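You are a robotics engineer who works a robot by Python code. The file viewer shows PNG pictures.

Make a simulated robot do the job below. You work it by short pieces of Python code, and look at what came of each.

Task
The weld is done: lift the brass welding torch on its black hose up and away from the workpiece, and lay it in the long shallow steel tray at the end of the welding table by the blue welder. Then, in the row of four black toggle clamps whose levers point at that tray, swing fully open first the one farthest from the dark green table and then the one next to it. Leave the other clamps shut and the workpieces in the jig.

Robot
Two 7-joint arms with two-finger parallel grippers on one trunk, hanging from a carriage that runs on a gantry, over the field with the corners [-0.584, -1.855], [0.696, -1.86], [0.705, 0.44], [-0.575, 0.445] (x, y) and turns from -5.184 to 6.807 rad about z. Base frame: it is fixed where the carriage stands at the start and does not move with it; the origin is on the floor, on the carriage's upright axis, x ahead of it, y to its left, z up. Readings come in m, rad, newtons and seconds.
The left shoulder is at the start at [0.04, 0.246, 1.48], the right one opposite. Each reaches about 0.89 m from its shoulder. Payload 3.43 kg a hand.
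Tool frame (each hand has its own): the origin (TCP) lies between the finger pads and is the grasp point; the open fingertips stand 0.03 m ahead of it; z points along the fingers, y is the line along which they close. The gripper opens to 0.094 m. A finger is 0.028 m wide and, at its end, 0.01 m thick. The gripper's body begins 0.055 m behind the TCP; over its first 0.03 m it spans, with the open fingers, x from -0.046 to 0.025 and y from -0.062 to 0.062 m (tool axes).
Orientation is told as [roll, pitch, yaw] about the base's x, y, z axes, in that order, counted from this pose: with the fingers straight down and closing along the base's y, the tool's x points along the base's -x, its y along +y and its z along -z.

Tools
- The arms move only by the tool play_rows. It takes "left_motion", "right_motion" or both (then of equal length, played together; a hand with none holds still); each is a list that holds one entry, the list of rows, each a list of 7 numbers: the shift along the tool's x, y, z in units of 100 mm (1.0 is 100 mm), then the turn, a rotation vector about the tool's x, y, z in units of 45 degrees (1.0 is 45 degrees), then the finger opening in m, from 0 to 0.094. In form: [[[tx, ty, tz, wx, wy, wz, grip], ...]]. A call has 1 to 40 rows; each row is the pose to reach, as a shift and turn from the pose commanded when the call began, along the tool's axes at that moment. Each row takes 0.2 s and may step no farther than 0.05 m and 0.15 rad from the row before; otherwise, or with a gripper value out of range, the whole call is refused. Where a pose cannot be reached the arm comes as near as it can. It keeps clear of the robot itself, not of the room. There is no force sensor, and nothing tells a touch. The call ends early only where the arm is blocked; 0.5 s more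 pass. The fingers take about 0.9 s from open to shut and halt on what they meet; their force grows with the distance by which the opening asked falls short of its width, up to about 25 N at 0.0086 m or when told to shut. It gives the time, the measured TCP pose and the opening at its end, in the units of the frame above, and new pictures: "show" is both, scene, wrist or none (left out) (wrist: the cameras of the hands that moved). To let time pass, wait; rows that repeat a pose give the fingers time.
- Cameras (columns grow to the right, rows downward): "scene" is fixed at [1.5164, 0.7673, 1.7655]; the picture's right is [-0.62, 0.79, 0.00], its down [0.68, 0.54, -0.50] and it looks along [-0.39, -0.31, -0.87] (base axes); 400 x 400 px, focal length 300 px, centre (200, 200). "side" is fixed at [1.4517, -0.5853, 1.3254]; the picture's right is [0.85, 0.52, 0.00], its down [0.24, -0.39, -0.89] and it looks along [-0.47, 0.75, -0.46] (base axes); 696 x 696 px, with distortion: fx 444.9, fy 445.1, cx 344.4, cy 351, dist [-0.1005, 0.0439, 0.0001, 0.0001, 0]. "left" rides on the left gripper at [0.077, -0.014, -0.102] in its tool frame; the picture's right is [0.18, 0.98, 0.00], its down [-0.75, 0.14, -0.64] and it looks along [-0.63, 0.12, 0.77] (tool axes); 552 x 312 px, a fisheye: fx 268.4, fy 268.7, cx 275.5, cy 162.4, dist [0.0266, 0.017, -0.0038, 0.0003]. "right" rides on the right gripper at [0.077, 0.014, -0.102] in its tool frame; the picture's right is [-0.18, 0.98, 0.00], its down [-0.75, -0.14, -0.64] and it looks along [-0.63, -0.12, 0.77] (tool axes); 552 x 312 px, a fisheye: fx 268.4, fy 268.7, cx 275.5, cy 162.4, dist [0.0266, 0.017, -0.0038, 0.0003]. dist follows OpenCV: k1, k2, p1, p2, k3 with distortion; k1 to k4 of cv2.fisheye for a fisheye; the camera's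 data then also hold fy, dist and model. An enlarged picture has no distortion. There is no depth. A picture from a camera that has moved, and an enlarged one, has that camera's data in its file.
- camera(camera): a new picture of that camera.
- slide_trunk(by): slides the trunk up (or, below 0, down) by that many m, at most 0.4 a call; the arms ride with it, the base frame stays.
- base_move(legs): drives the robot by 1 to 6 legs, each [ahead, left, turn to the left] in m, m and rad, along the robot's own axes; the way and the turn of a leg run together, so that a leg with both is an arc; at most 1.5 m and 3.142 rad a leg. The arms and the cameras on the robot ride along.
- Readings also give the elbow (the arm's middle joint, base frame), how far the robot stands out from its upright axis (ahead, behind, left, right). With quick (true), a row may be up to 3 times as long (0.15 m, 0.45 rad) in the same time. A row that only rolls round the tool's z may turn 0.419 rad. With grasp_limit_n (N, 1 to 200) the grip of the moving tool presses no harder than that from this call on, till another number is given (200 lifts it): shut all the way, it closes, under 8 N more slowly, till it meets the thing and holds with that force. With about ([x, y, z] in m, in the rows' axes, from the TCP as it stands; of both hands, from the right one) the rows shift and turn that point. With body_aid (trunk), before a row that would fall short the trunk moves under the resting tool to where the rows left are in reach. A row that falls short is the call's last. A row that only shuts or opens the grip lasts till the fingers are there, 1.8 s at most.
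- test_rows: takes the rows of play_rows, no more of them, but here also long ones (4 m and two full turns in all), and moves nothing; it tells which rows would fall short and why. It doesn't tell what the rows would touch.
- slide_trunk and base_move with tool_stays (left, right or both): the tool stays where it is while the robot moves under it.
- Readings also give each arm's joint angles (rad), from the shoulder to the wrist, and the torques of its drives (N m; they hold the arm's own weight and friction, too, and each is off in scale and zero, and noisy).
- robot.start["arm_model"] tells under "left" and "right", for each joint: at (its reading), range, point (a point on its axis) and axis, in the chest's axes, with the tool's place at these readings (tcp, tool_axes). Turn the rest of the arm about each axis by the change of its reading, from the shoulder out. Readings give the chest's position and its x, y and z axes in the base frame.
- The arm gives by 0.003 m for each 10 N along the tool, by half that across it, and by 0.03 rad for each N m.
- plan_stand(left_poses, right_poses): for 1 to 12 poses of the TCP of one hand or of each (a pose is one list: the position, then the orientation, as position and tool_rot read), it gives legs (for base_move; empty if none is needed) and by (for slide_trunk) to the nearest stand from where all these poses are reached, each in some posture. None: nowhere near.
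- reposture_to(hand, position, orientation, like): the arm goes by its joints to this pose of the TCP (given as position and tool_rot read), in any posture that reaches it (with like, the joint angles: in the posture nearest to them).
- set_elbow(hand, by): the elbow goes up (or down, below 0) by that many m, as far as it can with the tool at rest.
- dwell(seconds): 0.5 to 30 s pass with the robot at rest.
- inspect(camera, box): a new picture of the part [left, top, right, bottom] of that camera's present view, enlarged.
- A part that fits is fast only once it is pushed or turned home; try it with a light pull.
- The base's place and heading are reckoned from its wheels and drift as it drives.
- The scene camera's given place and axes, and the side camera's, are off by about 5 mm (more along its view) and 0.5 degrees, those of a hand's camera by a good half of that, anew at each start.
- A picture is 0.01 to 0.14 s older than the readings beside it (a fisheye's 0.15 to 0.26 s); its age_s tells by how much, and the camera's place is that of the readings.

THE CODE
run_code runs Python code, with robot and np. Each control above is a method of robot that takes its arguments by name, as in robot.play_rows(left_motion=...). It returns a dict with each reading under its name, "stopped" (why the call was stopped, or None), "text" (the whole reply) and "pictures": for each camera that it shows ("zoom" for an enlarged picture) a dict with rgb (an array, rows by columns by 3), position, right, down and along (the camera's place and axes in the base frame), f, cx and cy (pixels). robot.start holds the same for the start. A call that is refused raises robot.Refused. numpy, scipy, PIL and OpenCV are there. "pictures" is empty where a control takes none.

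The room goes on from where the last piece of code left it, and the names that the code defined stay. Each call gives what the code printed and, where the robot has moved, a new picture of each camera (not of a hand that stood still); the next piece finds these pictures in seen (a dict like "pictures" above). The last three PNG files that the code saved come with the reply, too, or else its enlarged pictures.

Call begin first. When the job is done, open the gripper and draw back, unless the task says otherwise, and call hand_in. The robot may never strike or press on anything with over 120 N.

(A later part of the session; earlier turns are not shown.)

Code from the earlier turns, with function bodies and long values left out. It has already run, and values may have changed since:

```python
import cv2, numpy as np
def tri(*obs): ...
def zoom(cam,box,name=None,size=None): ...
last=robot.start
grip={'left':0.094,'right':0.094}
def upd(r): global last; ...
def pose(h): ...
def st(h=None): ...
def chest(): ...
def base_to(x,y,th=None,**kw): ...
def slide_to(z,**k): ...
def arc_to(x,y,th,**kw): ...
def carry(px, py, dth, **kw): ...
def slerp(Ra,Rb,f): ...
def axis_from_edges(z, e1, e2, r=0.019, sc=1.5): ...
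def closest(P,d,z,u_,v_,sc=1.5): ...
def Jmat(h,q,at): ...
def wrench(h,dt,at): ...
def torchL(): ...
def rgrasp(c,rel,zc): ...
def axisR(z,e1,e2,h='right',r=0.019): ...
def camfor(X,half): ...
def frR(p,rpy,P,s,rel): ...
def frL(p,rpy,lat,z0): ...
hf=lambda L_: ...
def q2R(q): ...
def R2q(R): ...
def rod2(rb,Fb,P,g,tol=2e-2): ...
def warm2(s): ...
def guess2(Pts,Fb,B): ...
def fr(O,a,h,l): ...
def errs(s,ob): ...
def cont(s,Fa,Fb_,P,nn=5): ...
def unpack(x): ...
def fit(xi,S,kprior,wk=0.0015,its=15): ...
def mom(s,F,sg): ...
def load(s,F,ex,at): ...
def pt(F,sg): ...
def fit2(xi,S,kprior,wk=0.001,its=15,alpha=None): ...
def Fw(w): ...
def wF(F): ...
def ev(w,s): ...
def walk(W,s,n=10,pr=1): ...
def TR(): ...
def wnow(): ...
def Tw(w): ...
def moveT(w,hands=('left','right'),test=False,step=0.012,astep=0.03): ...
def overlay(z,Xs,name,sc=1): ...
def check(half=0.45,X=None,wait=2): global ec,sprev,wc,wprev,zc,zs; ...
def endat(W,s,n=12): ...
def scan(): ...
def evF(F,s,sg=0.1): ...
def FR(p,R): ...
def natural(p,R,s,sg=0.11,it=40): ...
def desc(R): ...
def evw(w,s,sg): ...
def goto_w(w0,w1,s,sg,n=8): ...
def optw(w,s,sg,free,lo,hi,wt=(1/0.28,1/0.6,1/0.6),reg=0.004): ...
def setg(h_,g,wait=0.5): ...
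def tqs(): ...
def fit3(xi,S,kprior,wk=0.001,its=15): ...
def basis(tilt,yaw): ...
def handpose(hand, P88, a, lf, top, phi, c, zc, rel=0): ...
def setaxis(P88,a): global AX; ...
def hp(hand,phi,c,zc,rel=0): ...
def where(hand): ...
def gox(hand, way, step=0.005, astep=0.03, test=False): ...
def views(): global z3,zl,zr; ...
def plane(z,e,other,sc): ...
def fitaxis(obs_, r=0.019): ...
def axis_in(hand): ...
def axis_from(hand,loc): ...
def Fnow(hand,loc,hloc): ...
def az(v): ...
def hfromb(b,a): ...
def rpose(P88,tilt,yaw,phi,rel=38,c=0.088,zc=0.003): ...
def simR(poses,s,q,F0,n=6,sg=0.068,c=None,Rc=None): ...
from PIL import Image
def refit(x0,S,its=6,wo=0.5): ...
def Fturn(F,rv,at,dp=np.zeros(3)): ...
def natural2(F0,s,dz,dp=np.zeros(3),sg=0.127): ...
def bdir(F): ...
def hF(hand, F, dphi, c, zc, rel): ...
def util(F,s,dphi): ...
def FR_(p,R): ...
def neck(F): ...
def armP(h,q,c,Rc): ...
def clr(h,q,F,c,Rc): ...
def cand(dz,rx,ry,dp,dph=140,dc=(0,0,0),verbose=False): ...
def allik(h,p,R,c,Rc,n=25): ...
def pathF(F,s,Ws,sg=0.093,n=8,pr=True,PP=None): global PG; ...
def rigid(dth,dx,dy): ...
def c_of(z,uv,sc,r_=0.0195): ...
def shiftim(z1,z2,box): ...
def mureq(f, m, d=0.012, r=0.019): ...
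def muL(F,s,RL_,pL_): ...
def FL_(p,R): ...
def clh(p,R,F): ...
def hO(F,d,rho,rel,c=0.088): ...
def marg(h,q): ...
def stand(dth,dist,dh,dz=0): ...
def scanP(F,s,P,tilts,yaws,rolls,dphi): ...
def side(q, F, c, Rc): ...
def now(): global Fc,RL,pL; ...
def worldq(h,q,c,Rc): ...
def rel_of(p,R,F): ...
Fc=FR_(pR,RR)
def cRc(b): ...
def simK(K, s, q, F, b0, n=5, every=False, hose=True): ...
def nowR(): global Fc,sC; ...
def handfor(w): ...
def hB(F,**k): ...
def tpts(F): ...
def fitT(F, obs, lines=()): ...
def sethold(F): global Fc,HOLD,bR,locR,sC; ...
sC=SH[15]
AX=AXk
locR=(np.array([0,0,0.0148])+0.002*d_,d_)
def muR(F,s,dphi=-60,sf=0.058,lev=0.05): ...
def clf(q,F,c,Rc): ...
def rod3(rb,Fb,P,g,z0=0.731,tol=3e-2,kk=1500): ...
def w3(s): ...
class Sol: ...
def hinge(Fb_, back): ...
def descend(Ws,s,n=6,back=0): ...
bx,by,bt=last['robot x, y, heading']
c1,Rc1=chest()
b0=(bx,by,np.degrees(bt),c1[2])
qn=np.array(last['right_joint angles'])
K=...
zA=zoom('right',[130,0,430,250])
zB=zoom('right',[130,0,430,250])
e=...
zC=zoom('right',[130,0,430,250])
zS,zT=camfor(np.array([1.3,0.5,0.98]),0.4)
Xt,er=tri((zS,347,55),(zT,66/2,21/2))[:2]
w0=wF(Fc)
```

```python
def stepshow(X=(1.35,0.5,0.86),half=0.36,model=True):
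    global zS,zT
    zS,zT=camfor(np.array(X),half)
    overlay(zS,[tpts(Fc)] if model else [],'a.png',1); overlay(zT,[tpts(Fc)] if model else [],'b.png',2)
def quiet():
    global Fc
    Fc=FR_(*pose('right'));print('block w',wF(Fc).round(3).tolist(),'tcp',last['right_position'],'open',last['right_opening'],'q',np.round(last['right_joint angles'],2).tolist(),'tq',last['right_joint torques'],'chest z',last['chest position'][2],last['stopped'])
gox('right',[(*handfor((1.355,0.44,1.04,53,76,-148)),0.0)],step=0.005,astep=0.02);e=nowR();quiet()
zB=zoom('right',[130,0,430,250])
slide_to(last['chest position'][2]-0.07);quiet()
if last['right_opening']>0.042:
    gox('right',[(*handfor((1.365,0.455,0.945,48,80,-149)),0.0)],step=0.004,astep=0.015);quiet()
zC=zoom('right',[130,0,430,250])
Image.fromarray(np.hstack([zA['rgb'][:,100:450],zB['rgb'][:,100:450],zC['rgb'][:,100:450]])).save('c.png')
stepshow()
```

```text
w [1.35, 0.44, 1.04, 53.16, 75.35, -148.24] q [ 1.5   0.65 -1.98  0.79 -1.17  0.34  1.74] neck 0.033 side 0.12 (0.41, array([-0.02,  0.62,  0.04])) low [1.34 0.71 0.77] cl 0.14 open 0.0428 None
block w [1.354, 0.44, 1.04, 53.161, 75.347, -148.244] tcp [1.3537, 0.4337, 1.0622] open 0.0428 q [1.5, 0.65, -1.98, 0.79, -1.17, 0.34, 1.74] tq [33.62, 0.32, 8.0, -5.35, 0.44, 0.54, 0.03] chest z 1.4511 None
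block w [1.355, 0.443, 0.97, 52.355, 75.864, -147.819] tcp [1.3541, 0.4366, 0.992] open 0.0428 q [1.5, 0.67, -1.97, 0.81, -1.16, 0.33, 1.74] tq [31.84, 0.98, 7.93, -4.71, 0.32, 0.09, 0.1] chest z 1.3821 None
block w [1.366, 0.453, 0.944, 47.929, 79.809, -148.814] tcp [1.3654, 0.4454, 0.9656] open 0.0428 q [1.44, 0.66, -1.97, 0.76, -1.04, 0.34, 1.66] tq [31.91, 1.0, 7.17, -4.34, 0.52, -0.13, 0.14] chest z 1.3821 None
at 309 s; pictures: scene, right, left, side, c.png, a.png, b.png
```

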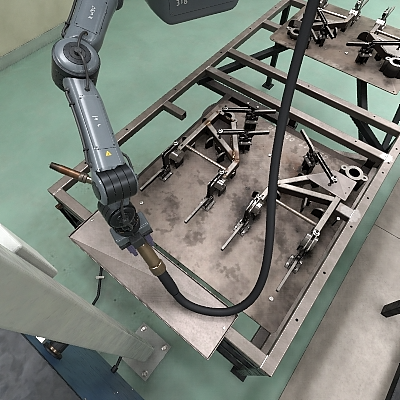

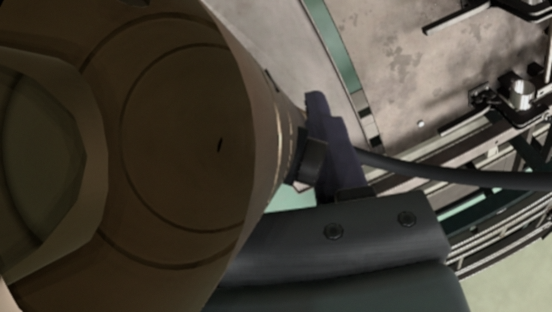

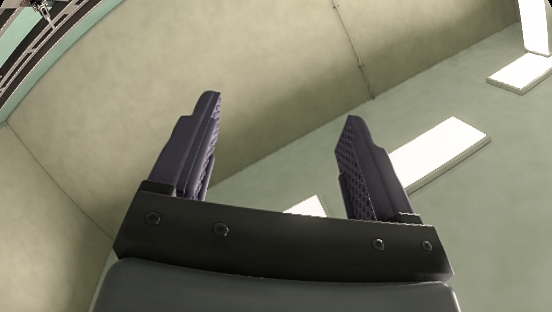

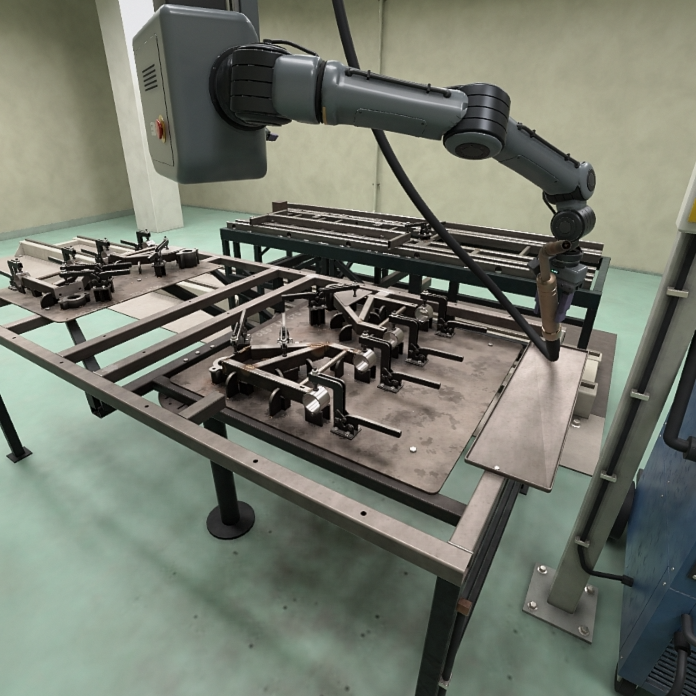

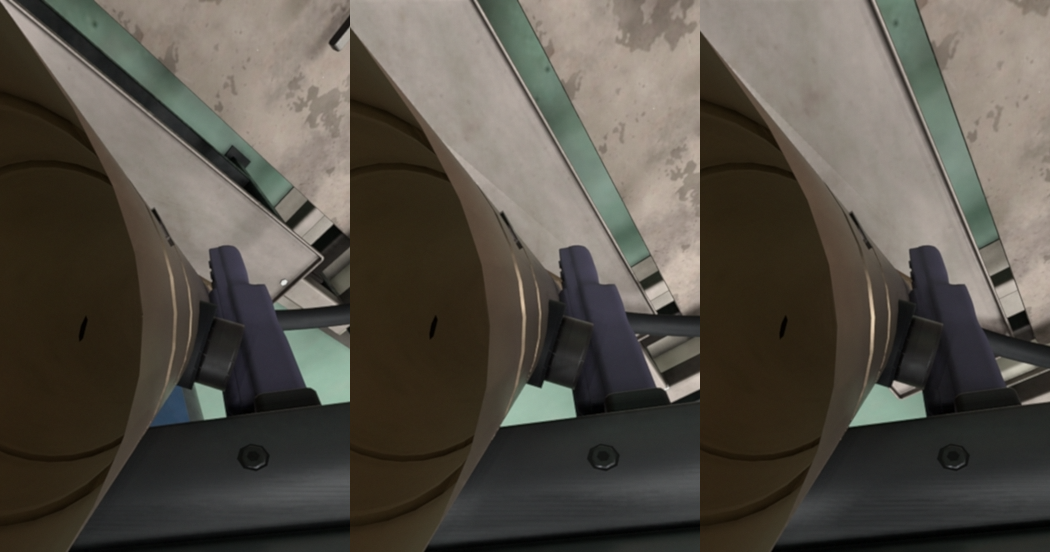

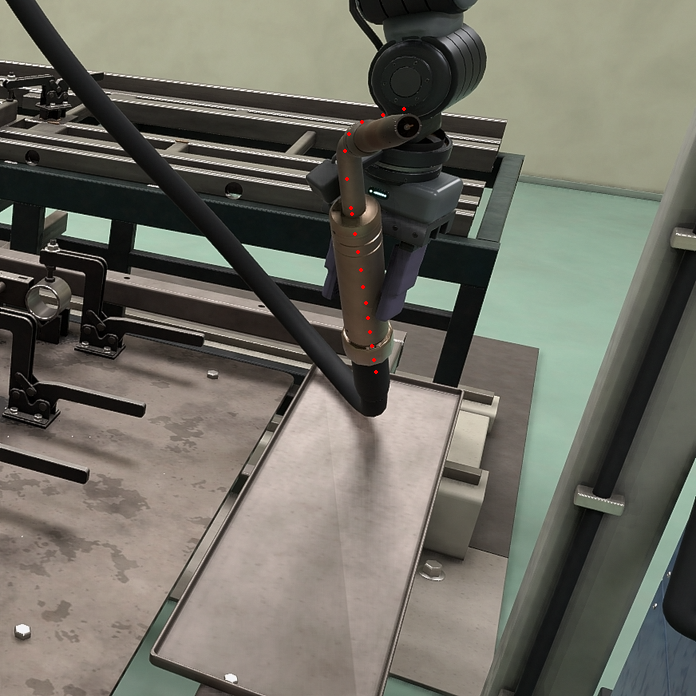

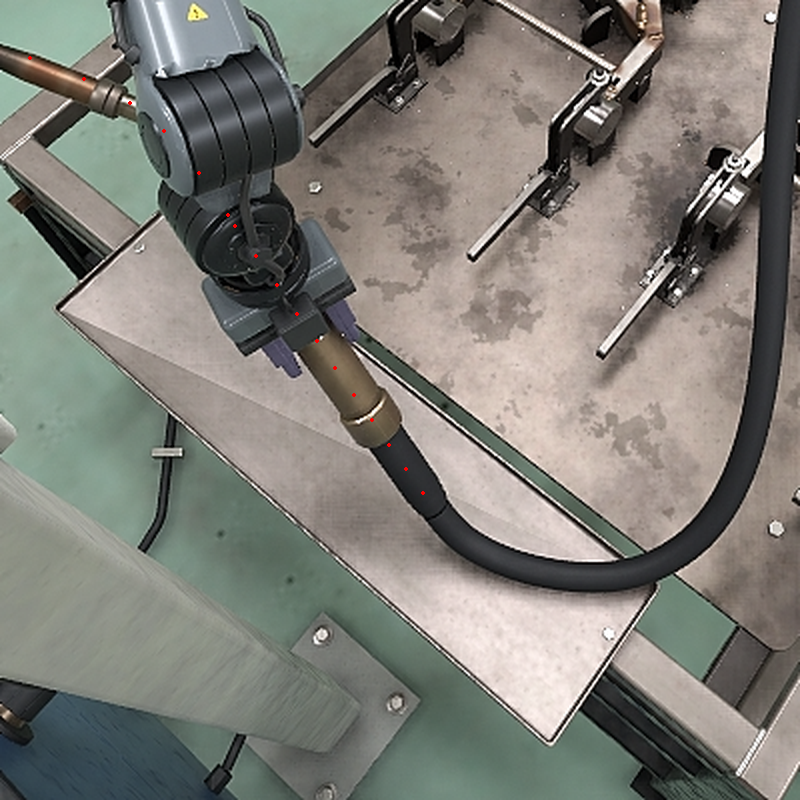

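```python
slide_to(last['chest position'][2]-0.045);quiet()
zB=zoom('right',[130,0,430,250])
if last['right_opening']>0.042:
    gox('right',[(*handfor((1.368,0.47,0.885,43,84,-150)),0.0)],step=0.004,astep=0.015);quiet()
    slide_to(last['chest position'][2]-0.035);quiet()
zC=zoom('right',[130,0,430,250])
Image.fromarray(np.hstack([zA['rgb'][:,100:450],zB['rgb'][:,100:450],zC['rgb'][:,100:450]])).save('c.png')
stepshow((1.37,0.46,0.84))
```

```text
block w [1.365, 0.455, 0.899, 47.653, 81.02, -148.457] tcp [1.3644, 0.4469, 0.92] open 0.0428 q [1.44, 0.66, -1.98, 0.76, -1.03, 0.35, 1.65] tq [30.86, 1.53, 6.28, -5.99, 0.28, -0.61, 0.29] chest z 1.3357 None
block w [1.369, 0.466, 0.885, 43.449, 82.618, -150.767] tcp [1.3689, 0.4571, 0.906] open 0.0428 q [1.4, 0.67, -1.96, 0.76, -0.93, 0.32, 1.6] tq [33.23, -0.13, 8.47, -3.94, 1.24, 0.36, 0.0] chest z 1.3359 None
block w [1.369, 0.469, 0.851, 43.132, 83.574, -150.52] tcp [1.3689, 0.4592, 0.8714] open 0.0428 q [1.41, 0.66, -1.97, 0.76, -0.92, 0.34, 1.6] tq [31.51, 0.91, 7.66, -5.25, 1.02, -0.28, 0.23] chest z 1.3027 None
at 313 s; pictures: scene, right, left, side, c.png, a.png, b.png
```

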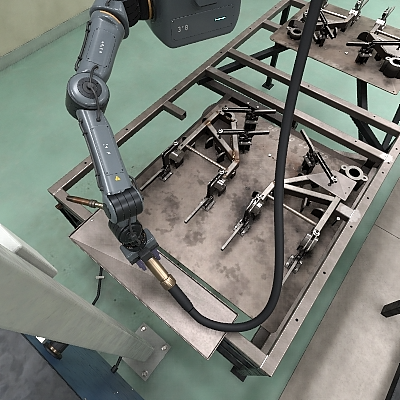

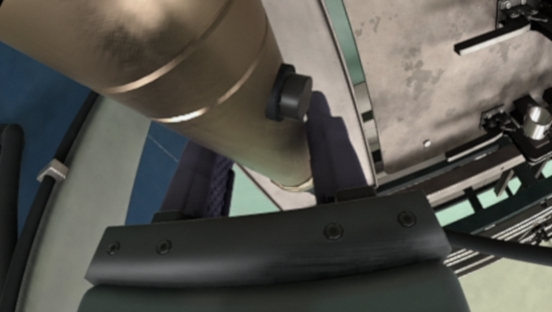

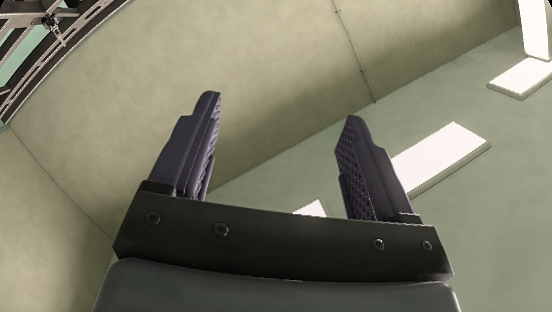

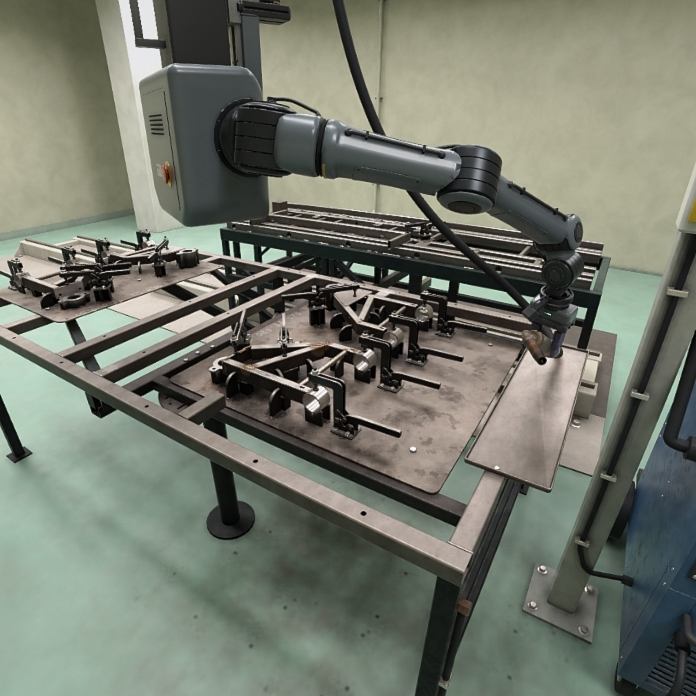

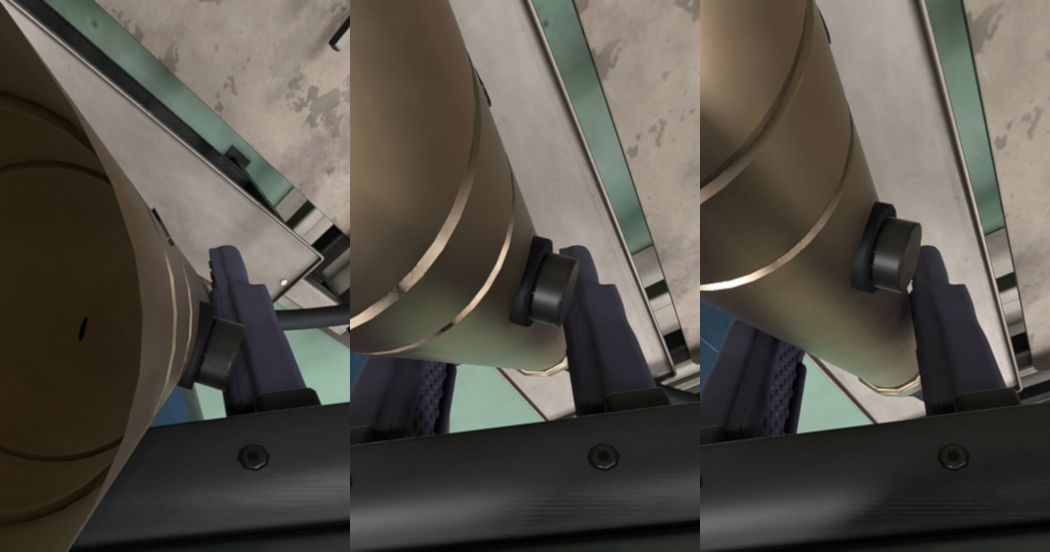

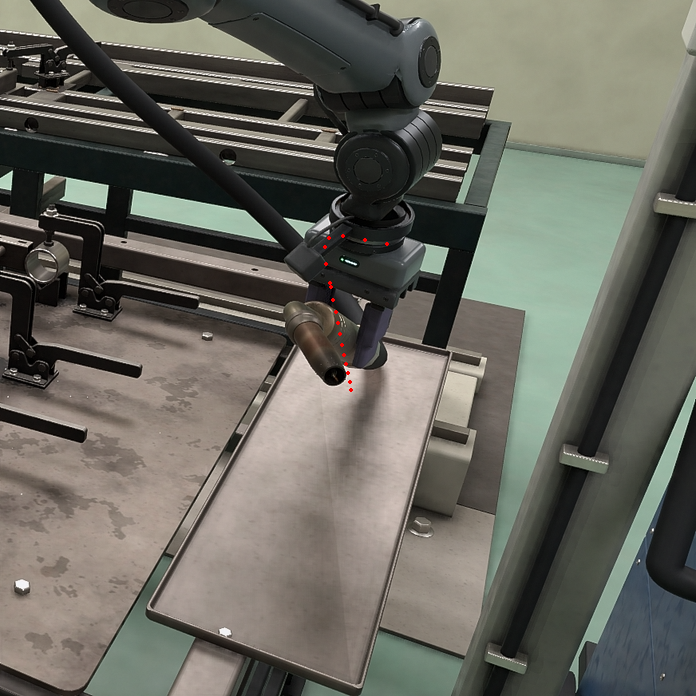

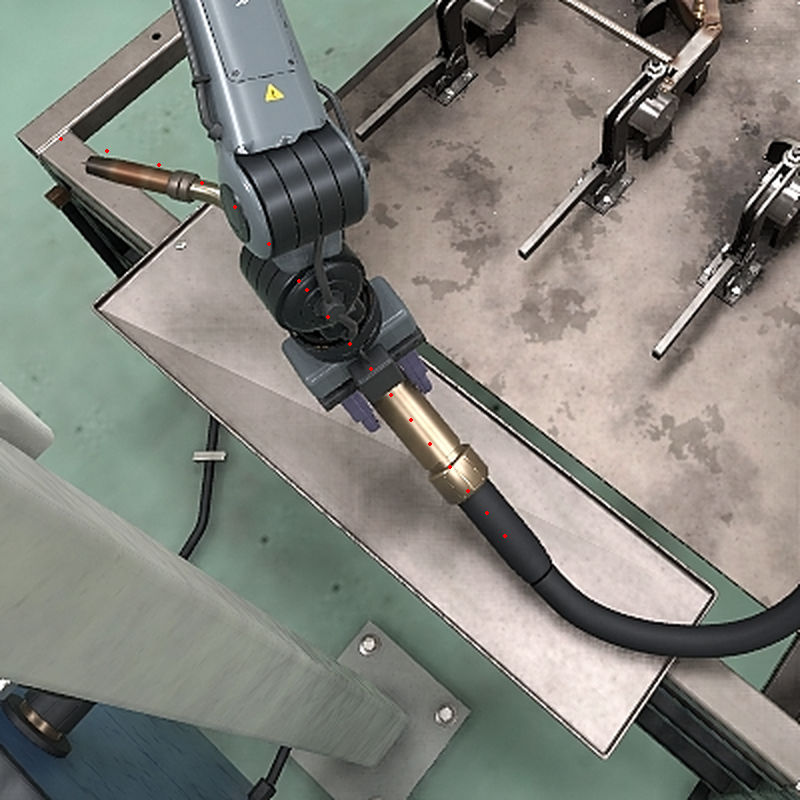

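```python
zr=zC;pR,RR=pose('right')
axis_from('right',locR)
fitaxis([(zr,[(102,291),(270,385)],[(222,10),(278,200)],1,1.0)]);print(axis_in('right'),AX[0])
Xt,er=tri((zS,335,376),(zT,86/2,163/2))[:2];print('tip',Xt,er)
def frame_from(Xt):
    P88,a,lf,top=AX;v=Xt-P88;al=v@a;l_=v-al*a;print('tip along %.3f off %.3f'%(0.081+al,np.linalg.norm(l_)));l_/=np.linalg.norm(l_)
    return (P88+0.207*a,np.stack([l_,np.cross(a,l_),a],1))
Ft=frame_from(Xt);print(wF(Ft).round(3),'boot',Ft[0]);overlay(zT,[tpts(Ft)],'b.png',2);overlay(zS,[tpts(Ft)],'a.png',1);overlay(zr,[],'c.png',1.5)
```

```text
shift [-0.0023  0.0002 -0.0373  0.2835] res [-0.  0. -0.  0.]
tilt 27.3 yaw 81.3
left phi -130.6 rel 60.2 c 4.6250 y -3.3802 zc 3.2010 skew -29.4
right phi -3.8 rel 38.5 c 0.0859 y -0.0023 zc 0.0149 skew 3.1
(array([-0.0016, -0.0021,  0.0162]), array([-0.7813,  0.0537,  0.6218])) [1.371  0.4635 0.8557]
tip [1.3951 0.1559 0.9611] [0.0009, 0.0009]
tip along -0.234 off 0.083
[   1.372    0.47     0.852   27.285   81.26  -148.022] boot [1.399  0.6453 0.7608]
at 313 s; pictures: b.png, a.png, c.png
```

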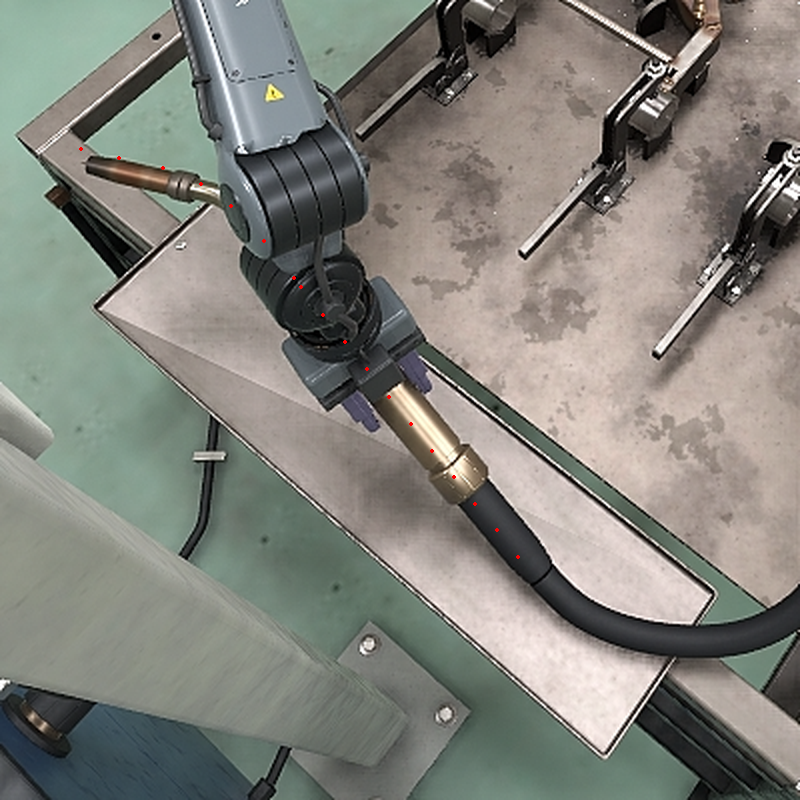

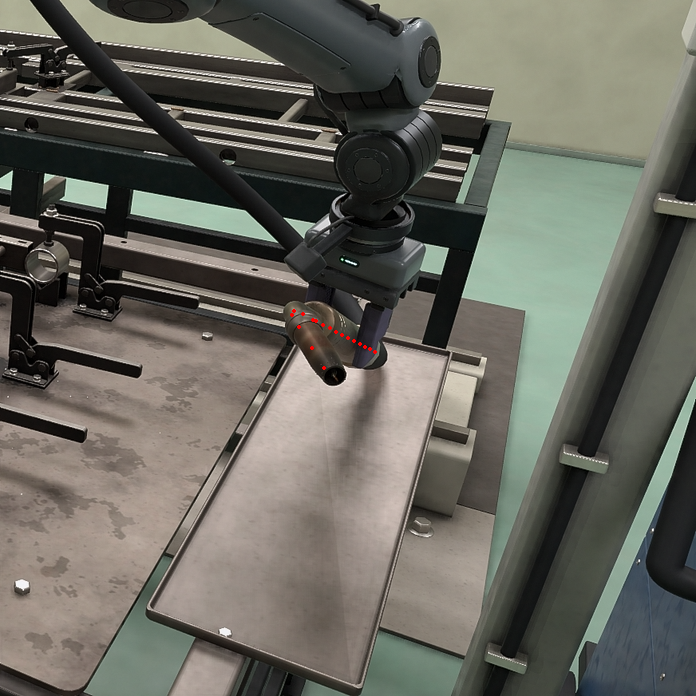

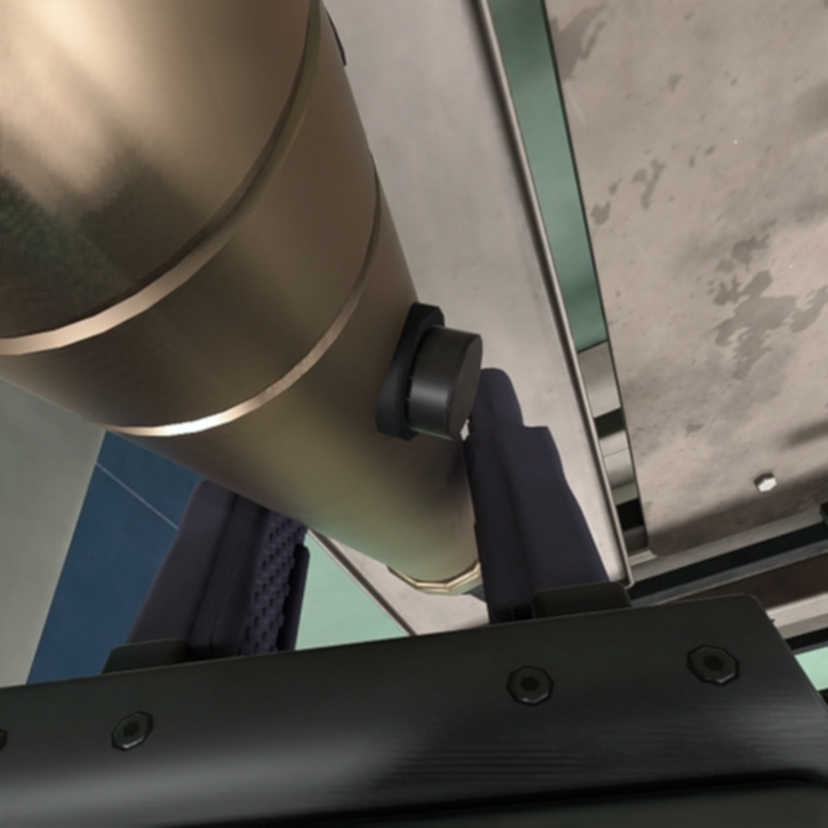

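```python
Ft=(Ft[0]+0.002*RR[:,1],Ft[1]);Fc=Ft
locR=(RR.T@(pt(Ft,0.081)-pR),RR.T@Ft[1][:,2]);bR=RR.T@bdir(Ft);HOLD=(Ft[1].T@(pR-Ft[0]),Ft[1].T@RR)
slide_to(1.20,tool_stays='right');quiet()
way=[(*handfor((1.372,0.476,0.812,17.5,83,-150)),0.0),(*handfor((1.372,0.48,0.78,9.5,84,-152)),0.0)]
gox('right',way,step=0.004,astep=0.015,test=True)
if last['right_opening']>0.042:
    gox('right',way,step=0.004,astep=0.015);quiet()
zD=zoom('right',[130,0,430,250])
Image.fromarray(np.hstack([zC['rgb'],zD['rgb']])).save('c.png')
stepshow((1.38,0.44,0.78),0.34)
```

```text
block w [1.37, 0.47, 0.852, 27.259, 81.361, -147.771] tcp [1.3686, 0.4588, 0.871] open 0.0428 q [1.61, 0.78, -1.94, 0.96, -1.1, 0.29, 1.62] tq [30.84, -0.93, 9.41, -4.81, 0.87, -0.26, 0.23] chest z 1.1999 None
22 every row is in reach
block w [1.373, 0.478, 0.78, 10.036, 83.412, -152.127] tcp [1.3707, 0.4617, 0.7949] open 0.0428 q [1.38, 0.96, -1.85, 1.18, -0.63, 0.1, 1.57] tq [29.64, 1.21, 12.71, -1.98, 1.88, 0.18, -0.01] chest z 1.1998 None
at 320 s; pictures: scene, right, left, side, c.png, a.png, b.png
```

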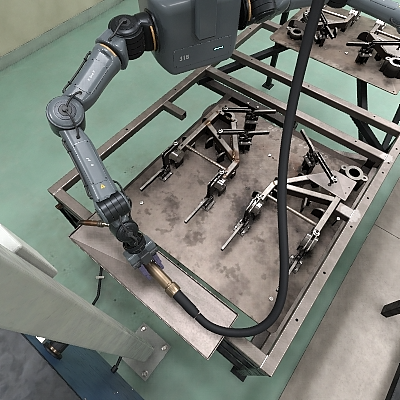

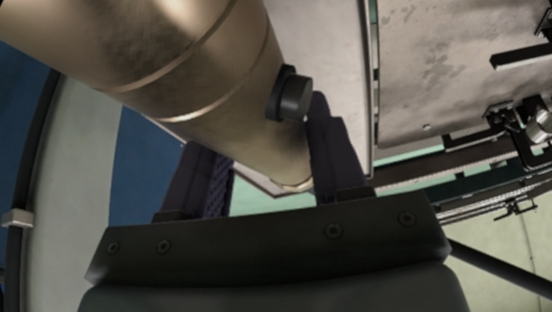

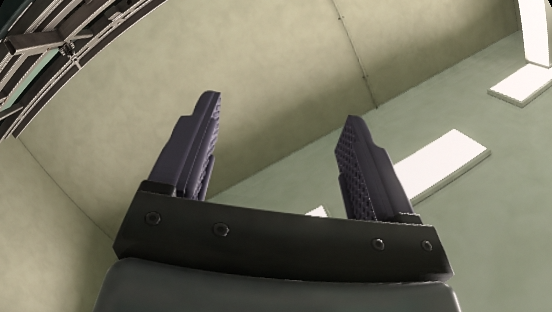

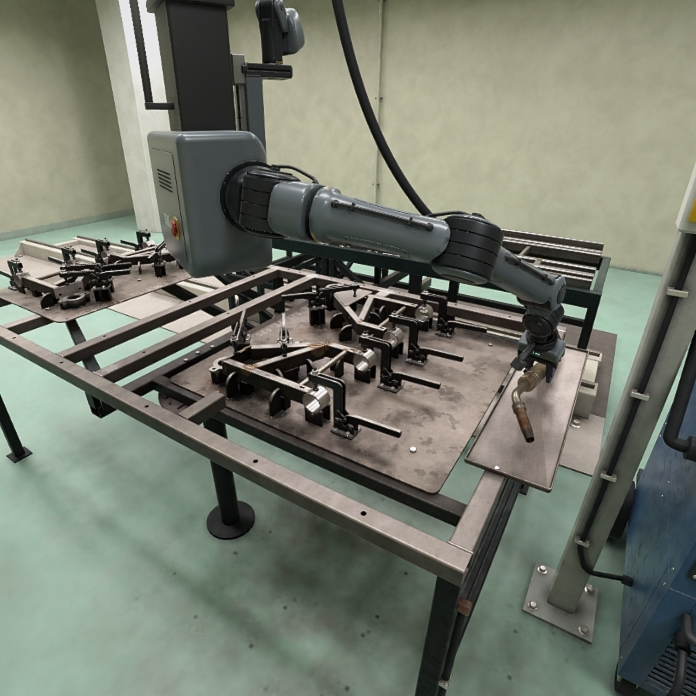

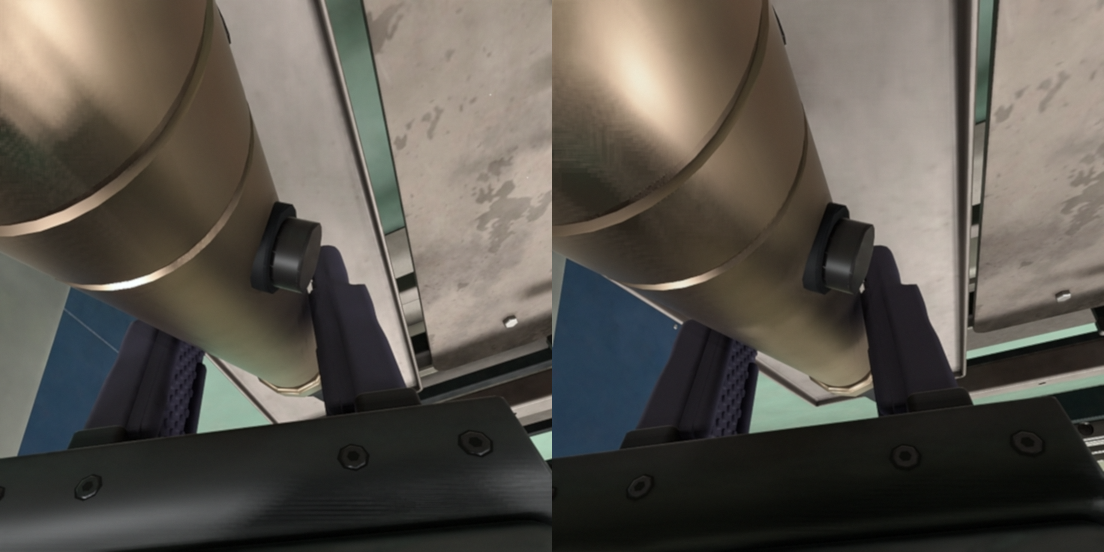

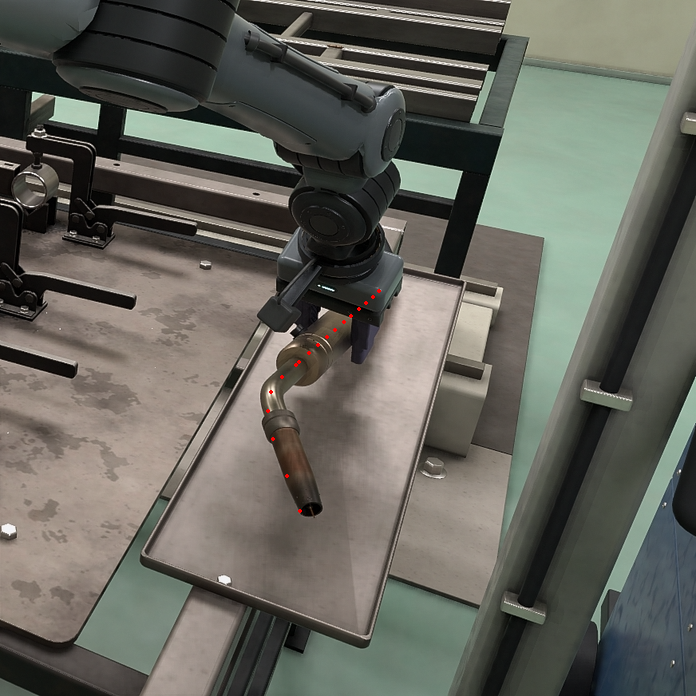

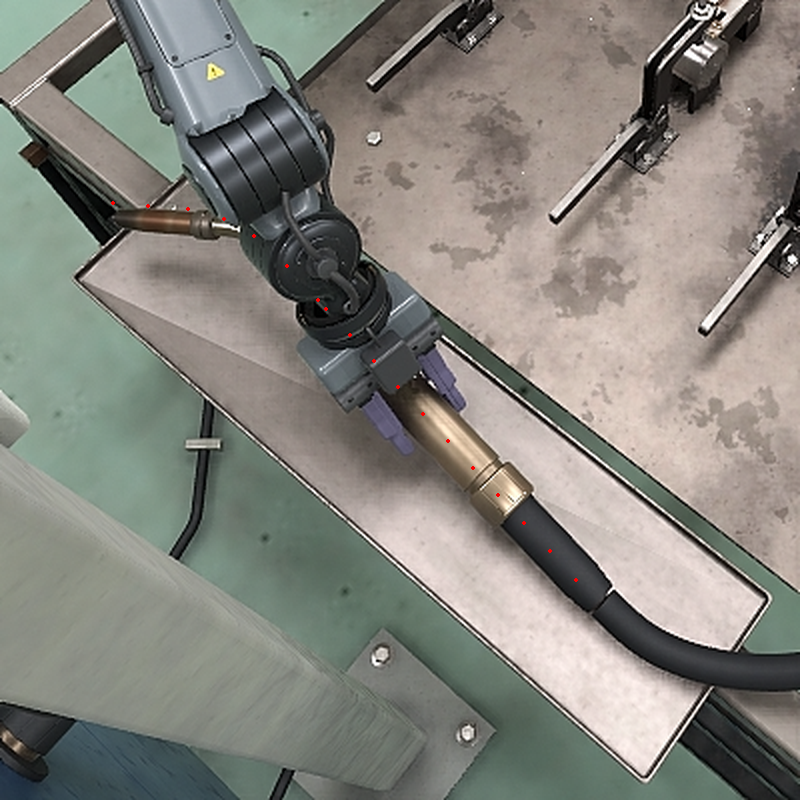

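```python
gox('right',[(*handfor((1.372,0.49,0.757,5,84.5,-158)),0.0)],step=0.003,astep=0.012);quiet()
for z_,t_ in[(0.751,3.5),(0.746,2.6),(0.742,2.2),(0.738,2.0)]:
    p_,R_=handfor((1.372,0.49,z_,t_,84.5,-160))
    gox('right',[(p_,R_,0.0)],step=0.002,astep=0.012);print(z_,'target z %.4f'%p_[2]);quiet()
    if last['right_joint torques'][0]<27 : break
zD=zoom('right',[130,0,430,250],'c.png',1.3)
stepshow((1.38,0.42,0.75),0.32,model=False)
```

```text
block w [1.372, 0.491, 0.757, 5.045, 84.467, -158.31] tcp [1.3686, 0.4737, 0.7697] open 0.0427 q [1.31, 0.95, -1.85, 1.2, -0.46, -0.01, 1.51] tq [28.58, 2.39, 12.14, -1.63, 1.93, -0.05, -0.08] chest z 1.1998 None
0.751 target z 0.7636
block w [1.372, 0.49, 0.752, 4.459, 84.702, -159.593] tcp [1.3688, 0.4729, 0.7648] open 0.0427 q [1.31, 0.95, -1.89, 1.2, -0.42, -0.03, 1.51] tq [26.88, 2.68, 11.49, -2.1, 2.14, -0.58, 0.07] chest z 1.1982 None
at 324 s; pictures: scene, right, side, c.png, a.png, b.png
```

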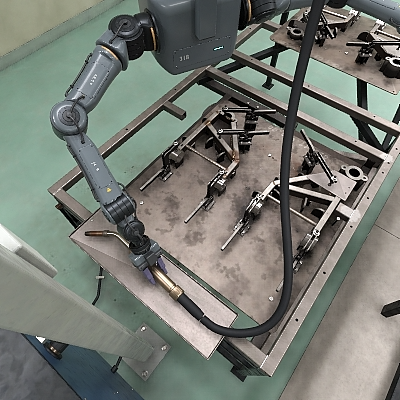

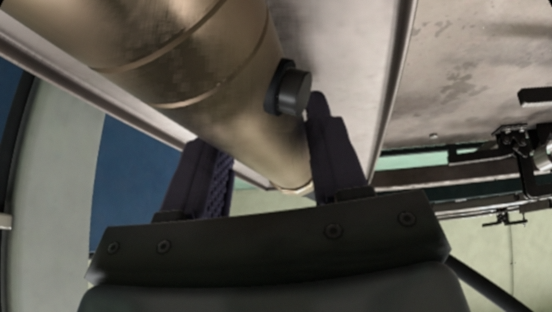

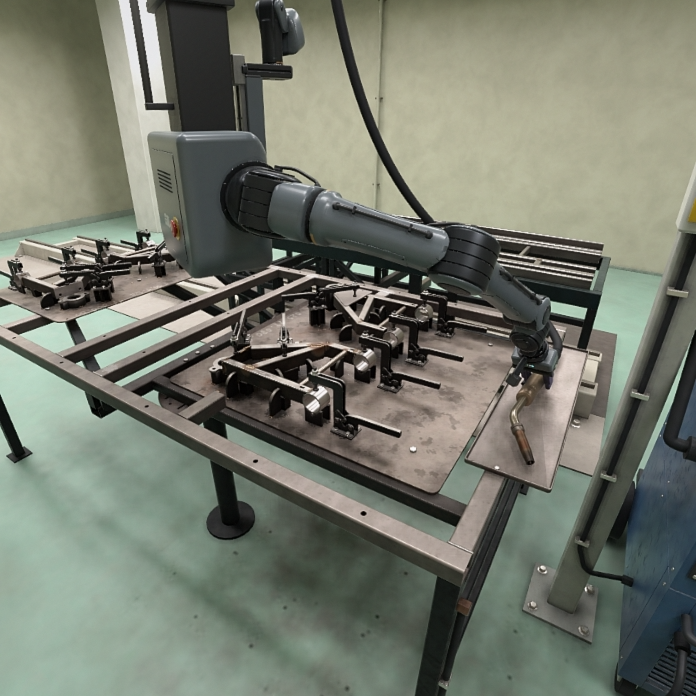

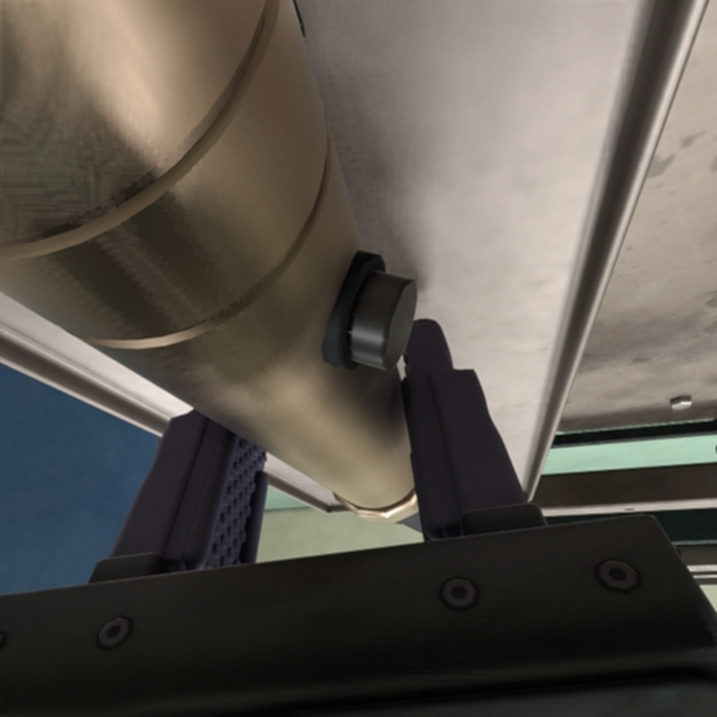

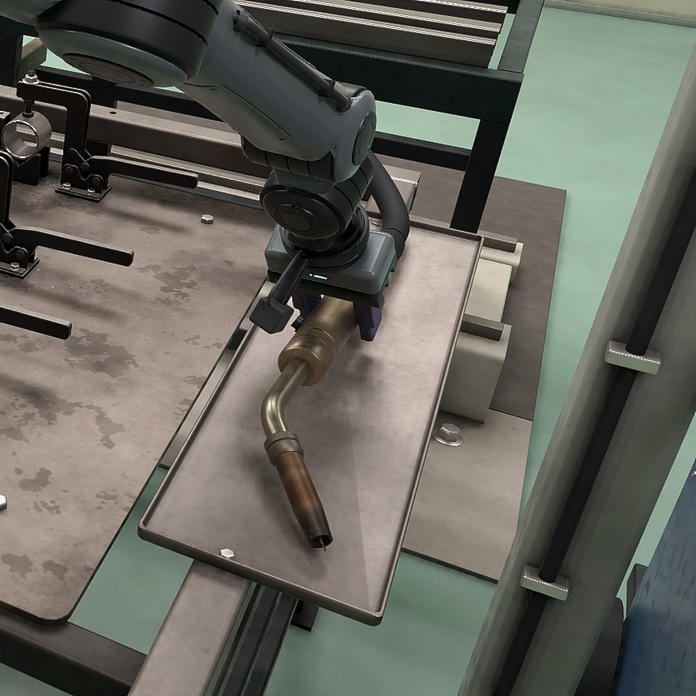

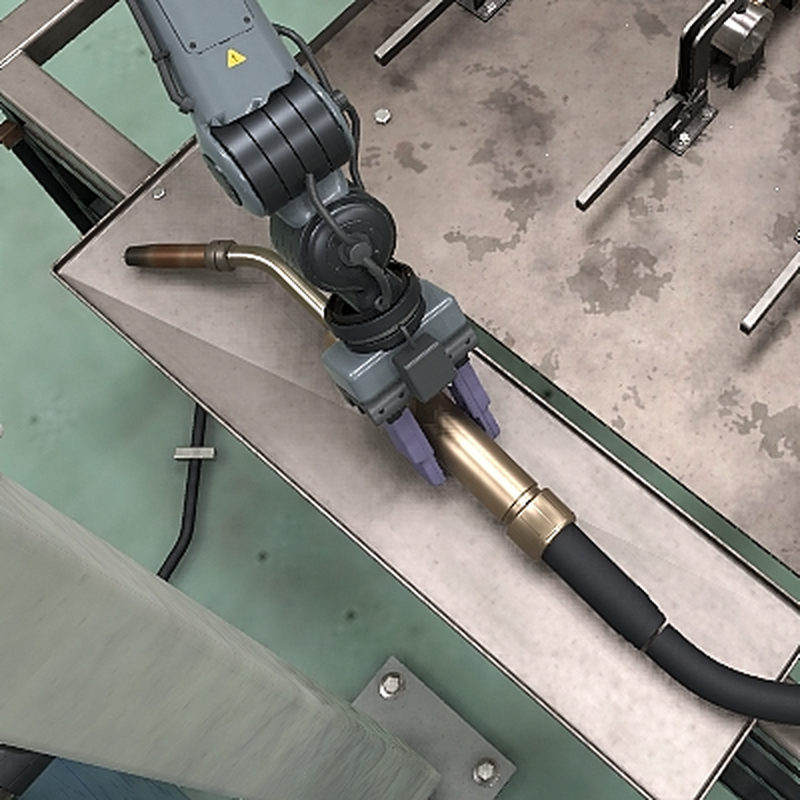

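```python
print(tri((zS,320,542),(zT,125/2,257/2)))
axis_from('right',locR);fitaxis([(zD,[(5/1.3,300/1.3),(335/1.3,500/1.3)],[(300/1.3,20/1.3),(355/1.3,245/1.3)],1,1.0)]);print(AX[0])
for i in range(6):
    p_,R_=pose('right')
    dv=R_.T@np.array([0,0,-0.003])/0.1
    upd(robot.play_rows(right_motion=[[[*map(float,dv*0.5),0,0,0,0.0],[*map(float,dv),0,0,0,0.0]]]));quiet()
    p_,R_=pose('right');print('   finger corner z',[round((p_+R_@np.array([0.014,y,0.03]))[2],4) for y in(0.025,-0.025)])
    if last['right_joint torques'][0]<22.5 : break
zD=zoom('right',[130,0,430,250],'c.png',1.3)
stepshow((1.38,0.42,0.75),0.32,model=False)
```

```text
(array([1.4196, 0.1619, 0.7366]), [0.0017, 0.0017])
shift [-0.0037  0.001  -0.0324  0.0073] res [-0.  0.  0. -0.]
tilt 4.0 yaw 82.8
left phi -82.7 rel 69.3 c -1.3391 y -0.7945 zc -2.0498 skew -14.7
right phi 6.4 rel 38.3 c 0.0852 y -0.0040 zc 0.0140 skew 1.2
[1.3753 0.4829 0.7534]
block w [1.372, 0.49, 0.749, 4.058, 84.531, -159.585] tcp [1.3682, 0.4729, 0.7615] open 0.0427 q [1.3, 0.95, -1.88, 1.21, -0.41, -0.03, 1.51] tq [24.85, 3.0, 9.62, -1.97, 1.53, -0.88, 0.05] chest z 1.1981 None
   finger corner z [np.float64(0.7266), np.float64(0.7314)]
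block w [1.372, 0.49, 0.749, 4.171, 84.631, -159.682] tcp [1.3681, 0.4729, 0.7615] open 0.0427 q [1.3, 0.95, -1.88, 1.21, -0.41, -0.04, 1.51] tq [20.11, 2.52, 7.83, -3.2, 1.05, -1.29, 0.06] chest z 1.1982 None
   finger corner z [np.float64(0.7266), np.float64(0.7314)]
at 325 s; pictures: scene, side, c.png, a.png, b.png
```

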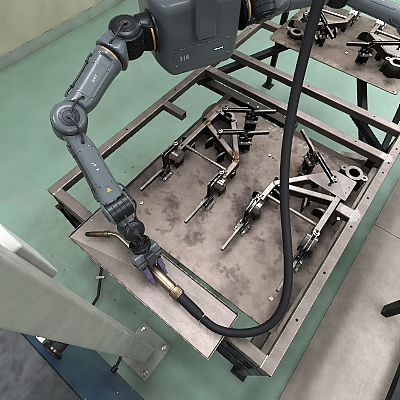

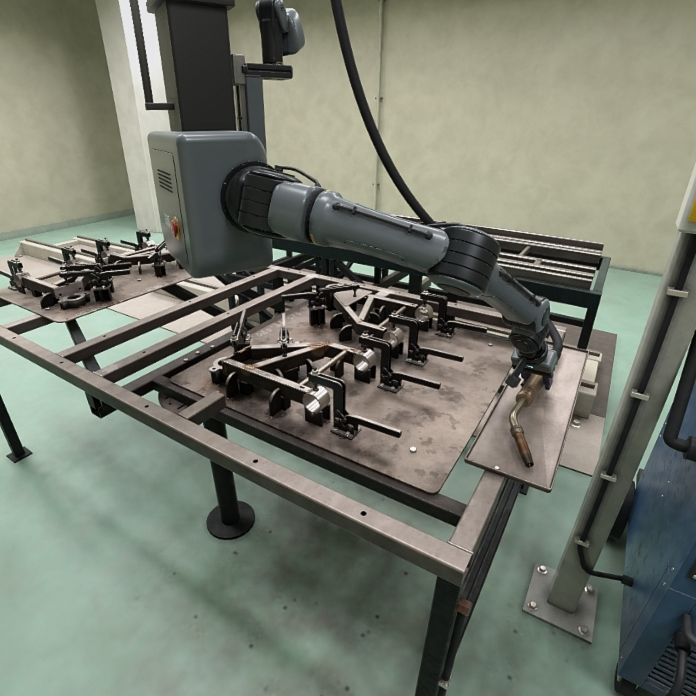

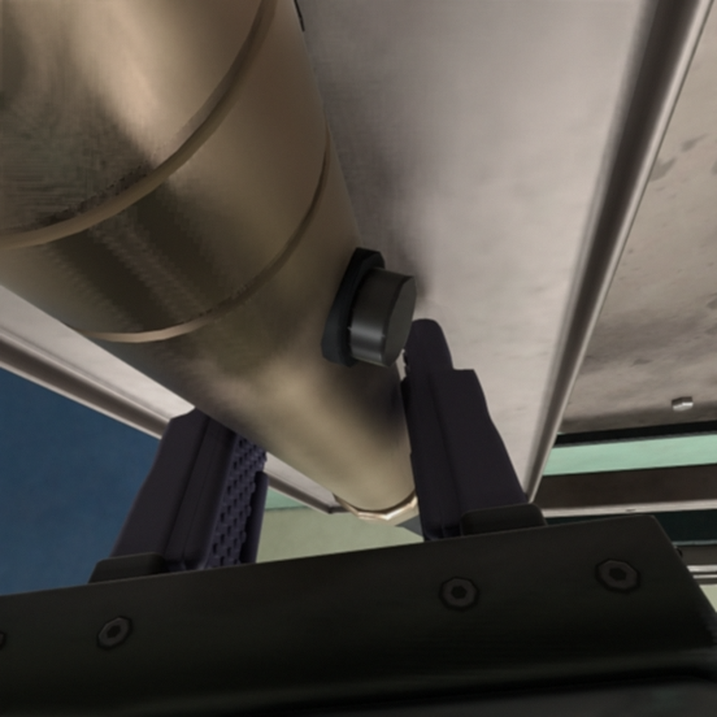

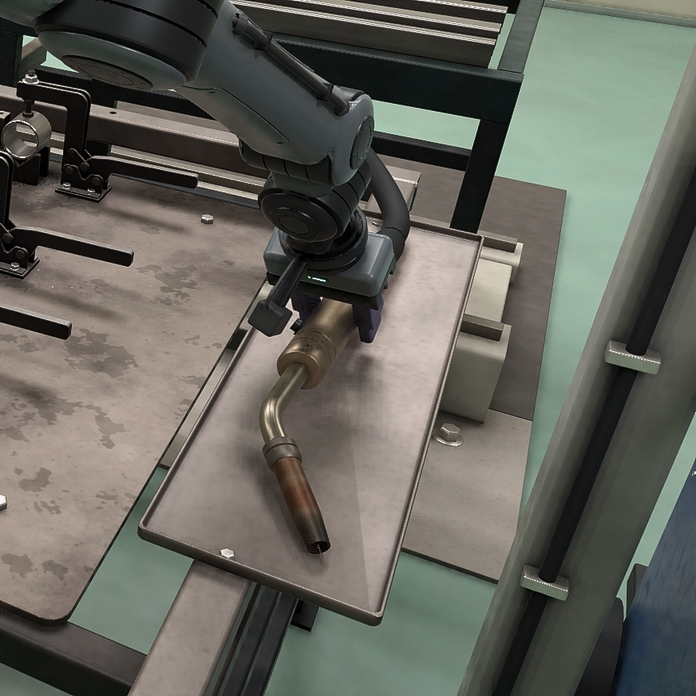

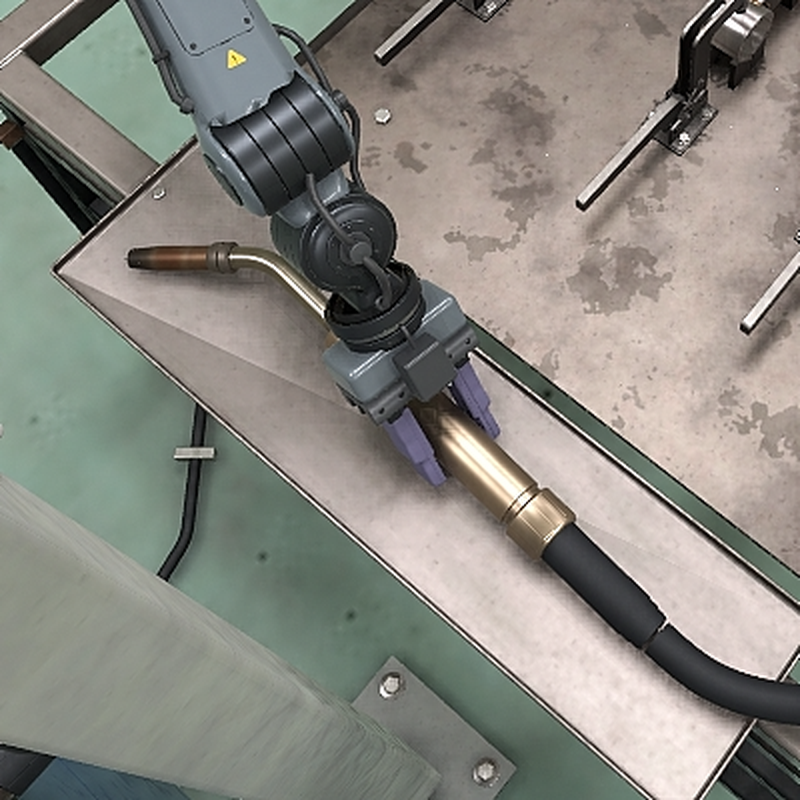

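```python
p_,R_=pose('right');dv=R_.T@np.array([0,0,0.002])/0.1
upd(robot.play_rows(right_motion=[[[*map(float,dv),0,0,0,0.040]]]));grip['right']=0.04;upd(robot.dwell(seconds=0.7));quiet()
zB=zoom('right',[130,0,430,250])
setg('right',0.047,0.8);quiet();zC=zoom('right',[130,0,430,250])
setg('right',0.058,1.2);quiet();zE=zoom('right',[130,0,430,250])
Image.fromarray(np.hstack([zB['rgb'][:,50:450],zC['rgb'][:,50:450],zE['rgb'][:,50:450]])).save('c.png')
stepshow((1.38,0.42,0.75),0.32,model=False)
```

```text
block w [1.372, 0.49, 0.749, 4.165, 84.588, -159.967] tcp [1.3684, 0.4729, 0.7615] open 0.043 q [1.3, 0.95, -1.88, 1.21, -0.41, -0.04, 1.5] tq [21.37, 3.17, 7.83, -2.59, 0.93, -0.85, 0.07] chest z 1.1983 None
block w [1.371, 0.489, 0.746, 4.165, 84.588, -159.967] tcp [1.3671, 0.4713, 0.7586] open 0.0472 q [1.29, 0.95, -1.88, 1.22, -0.4, -0.04, 1.5] tq [20.44, 2.32, 7.65, -0.26, 0.82, 0.36, 0.01] chest z 1.1982 None
block w [1.371, 0.488, 0.746, 4.165, 84.588, -159.967] tcp [1.3675, 0.4712, 0.759] open 0.0576 q [1.29, 0.95, -1.88, 1.22, -0.4, -0.04, 1.5] tq [20.04, 1.76, 7.52, -0.2, 0.81, 0.39, 0.0] chest z 1.1982 None
at 331 s; pictures: scene, right, side, c.png, a.png, b.png
```

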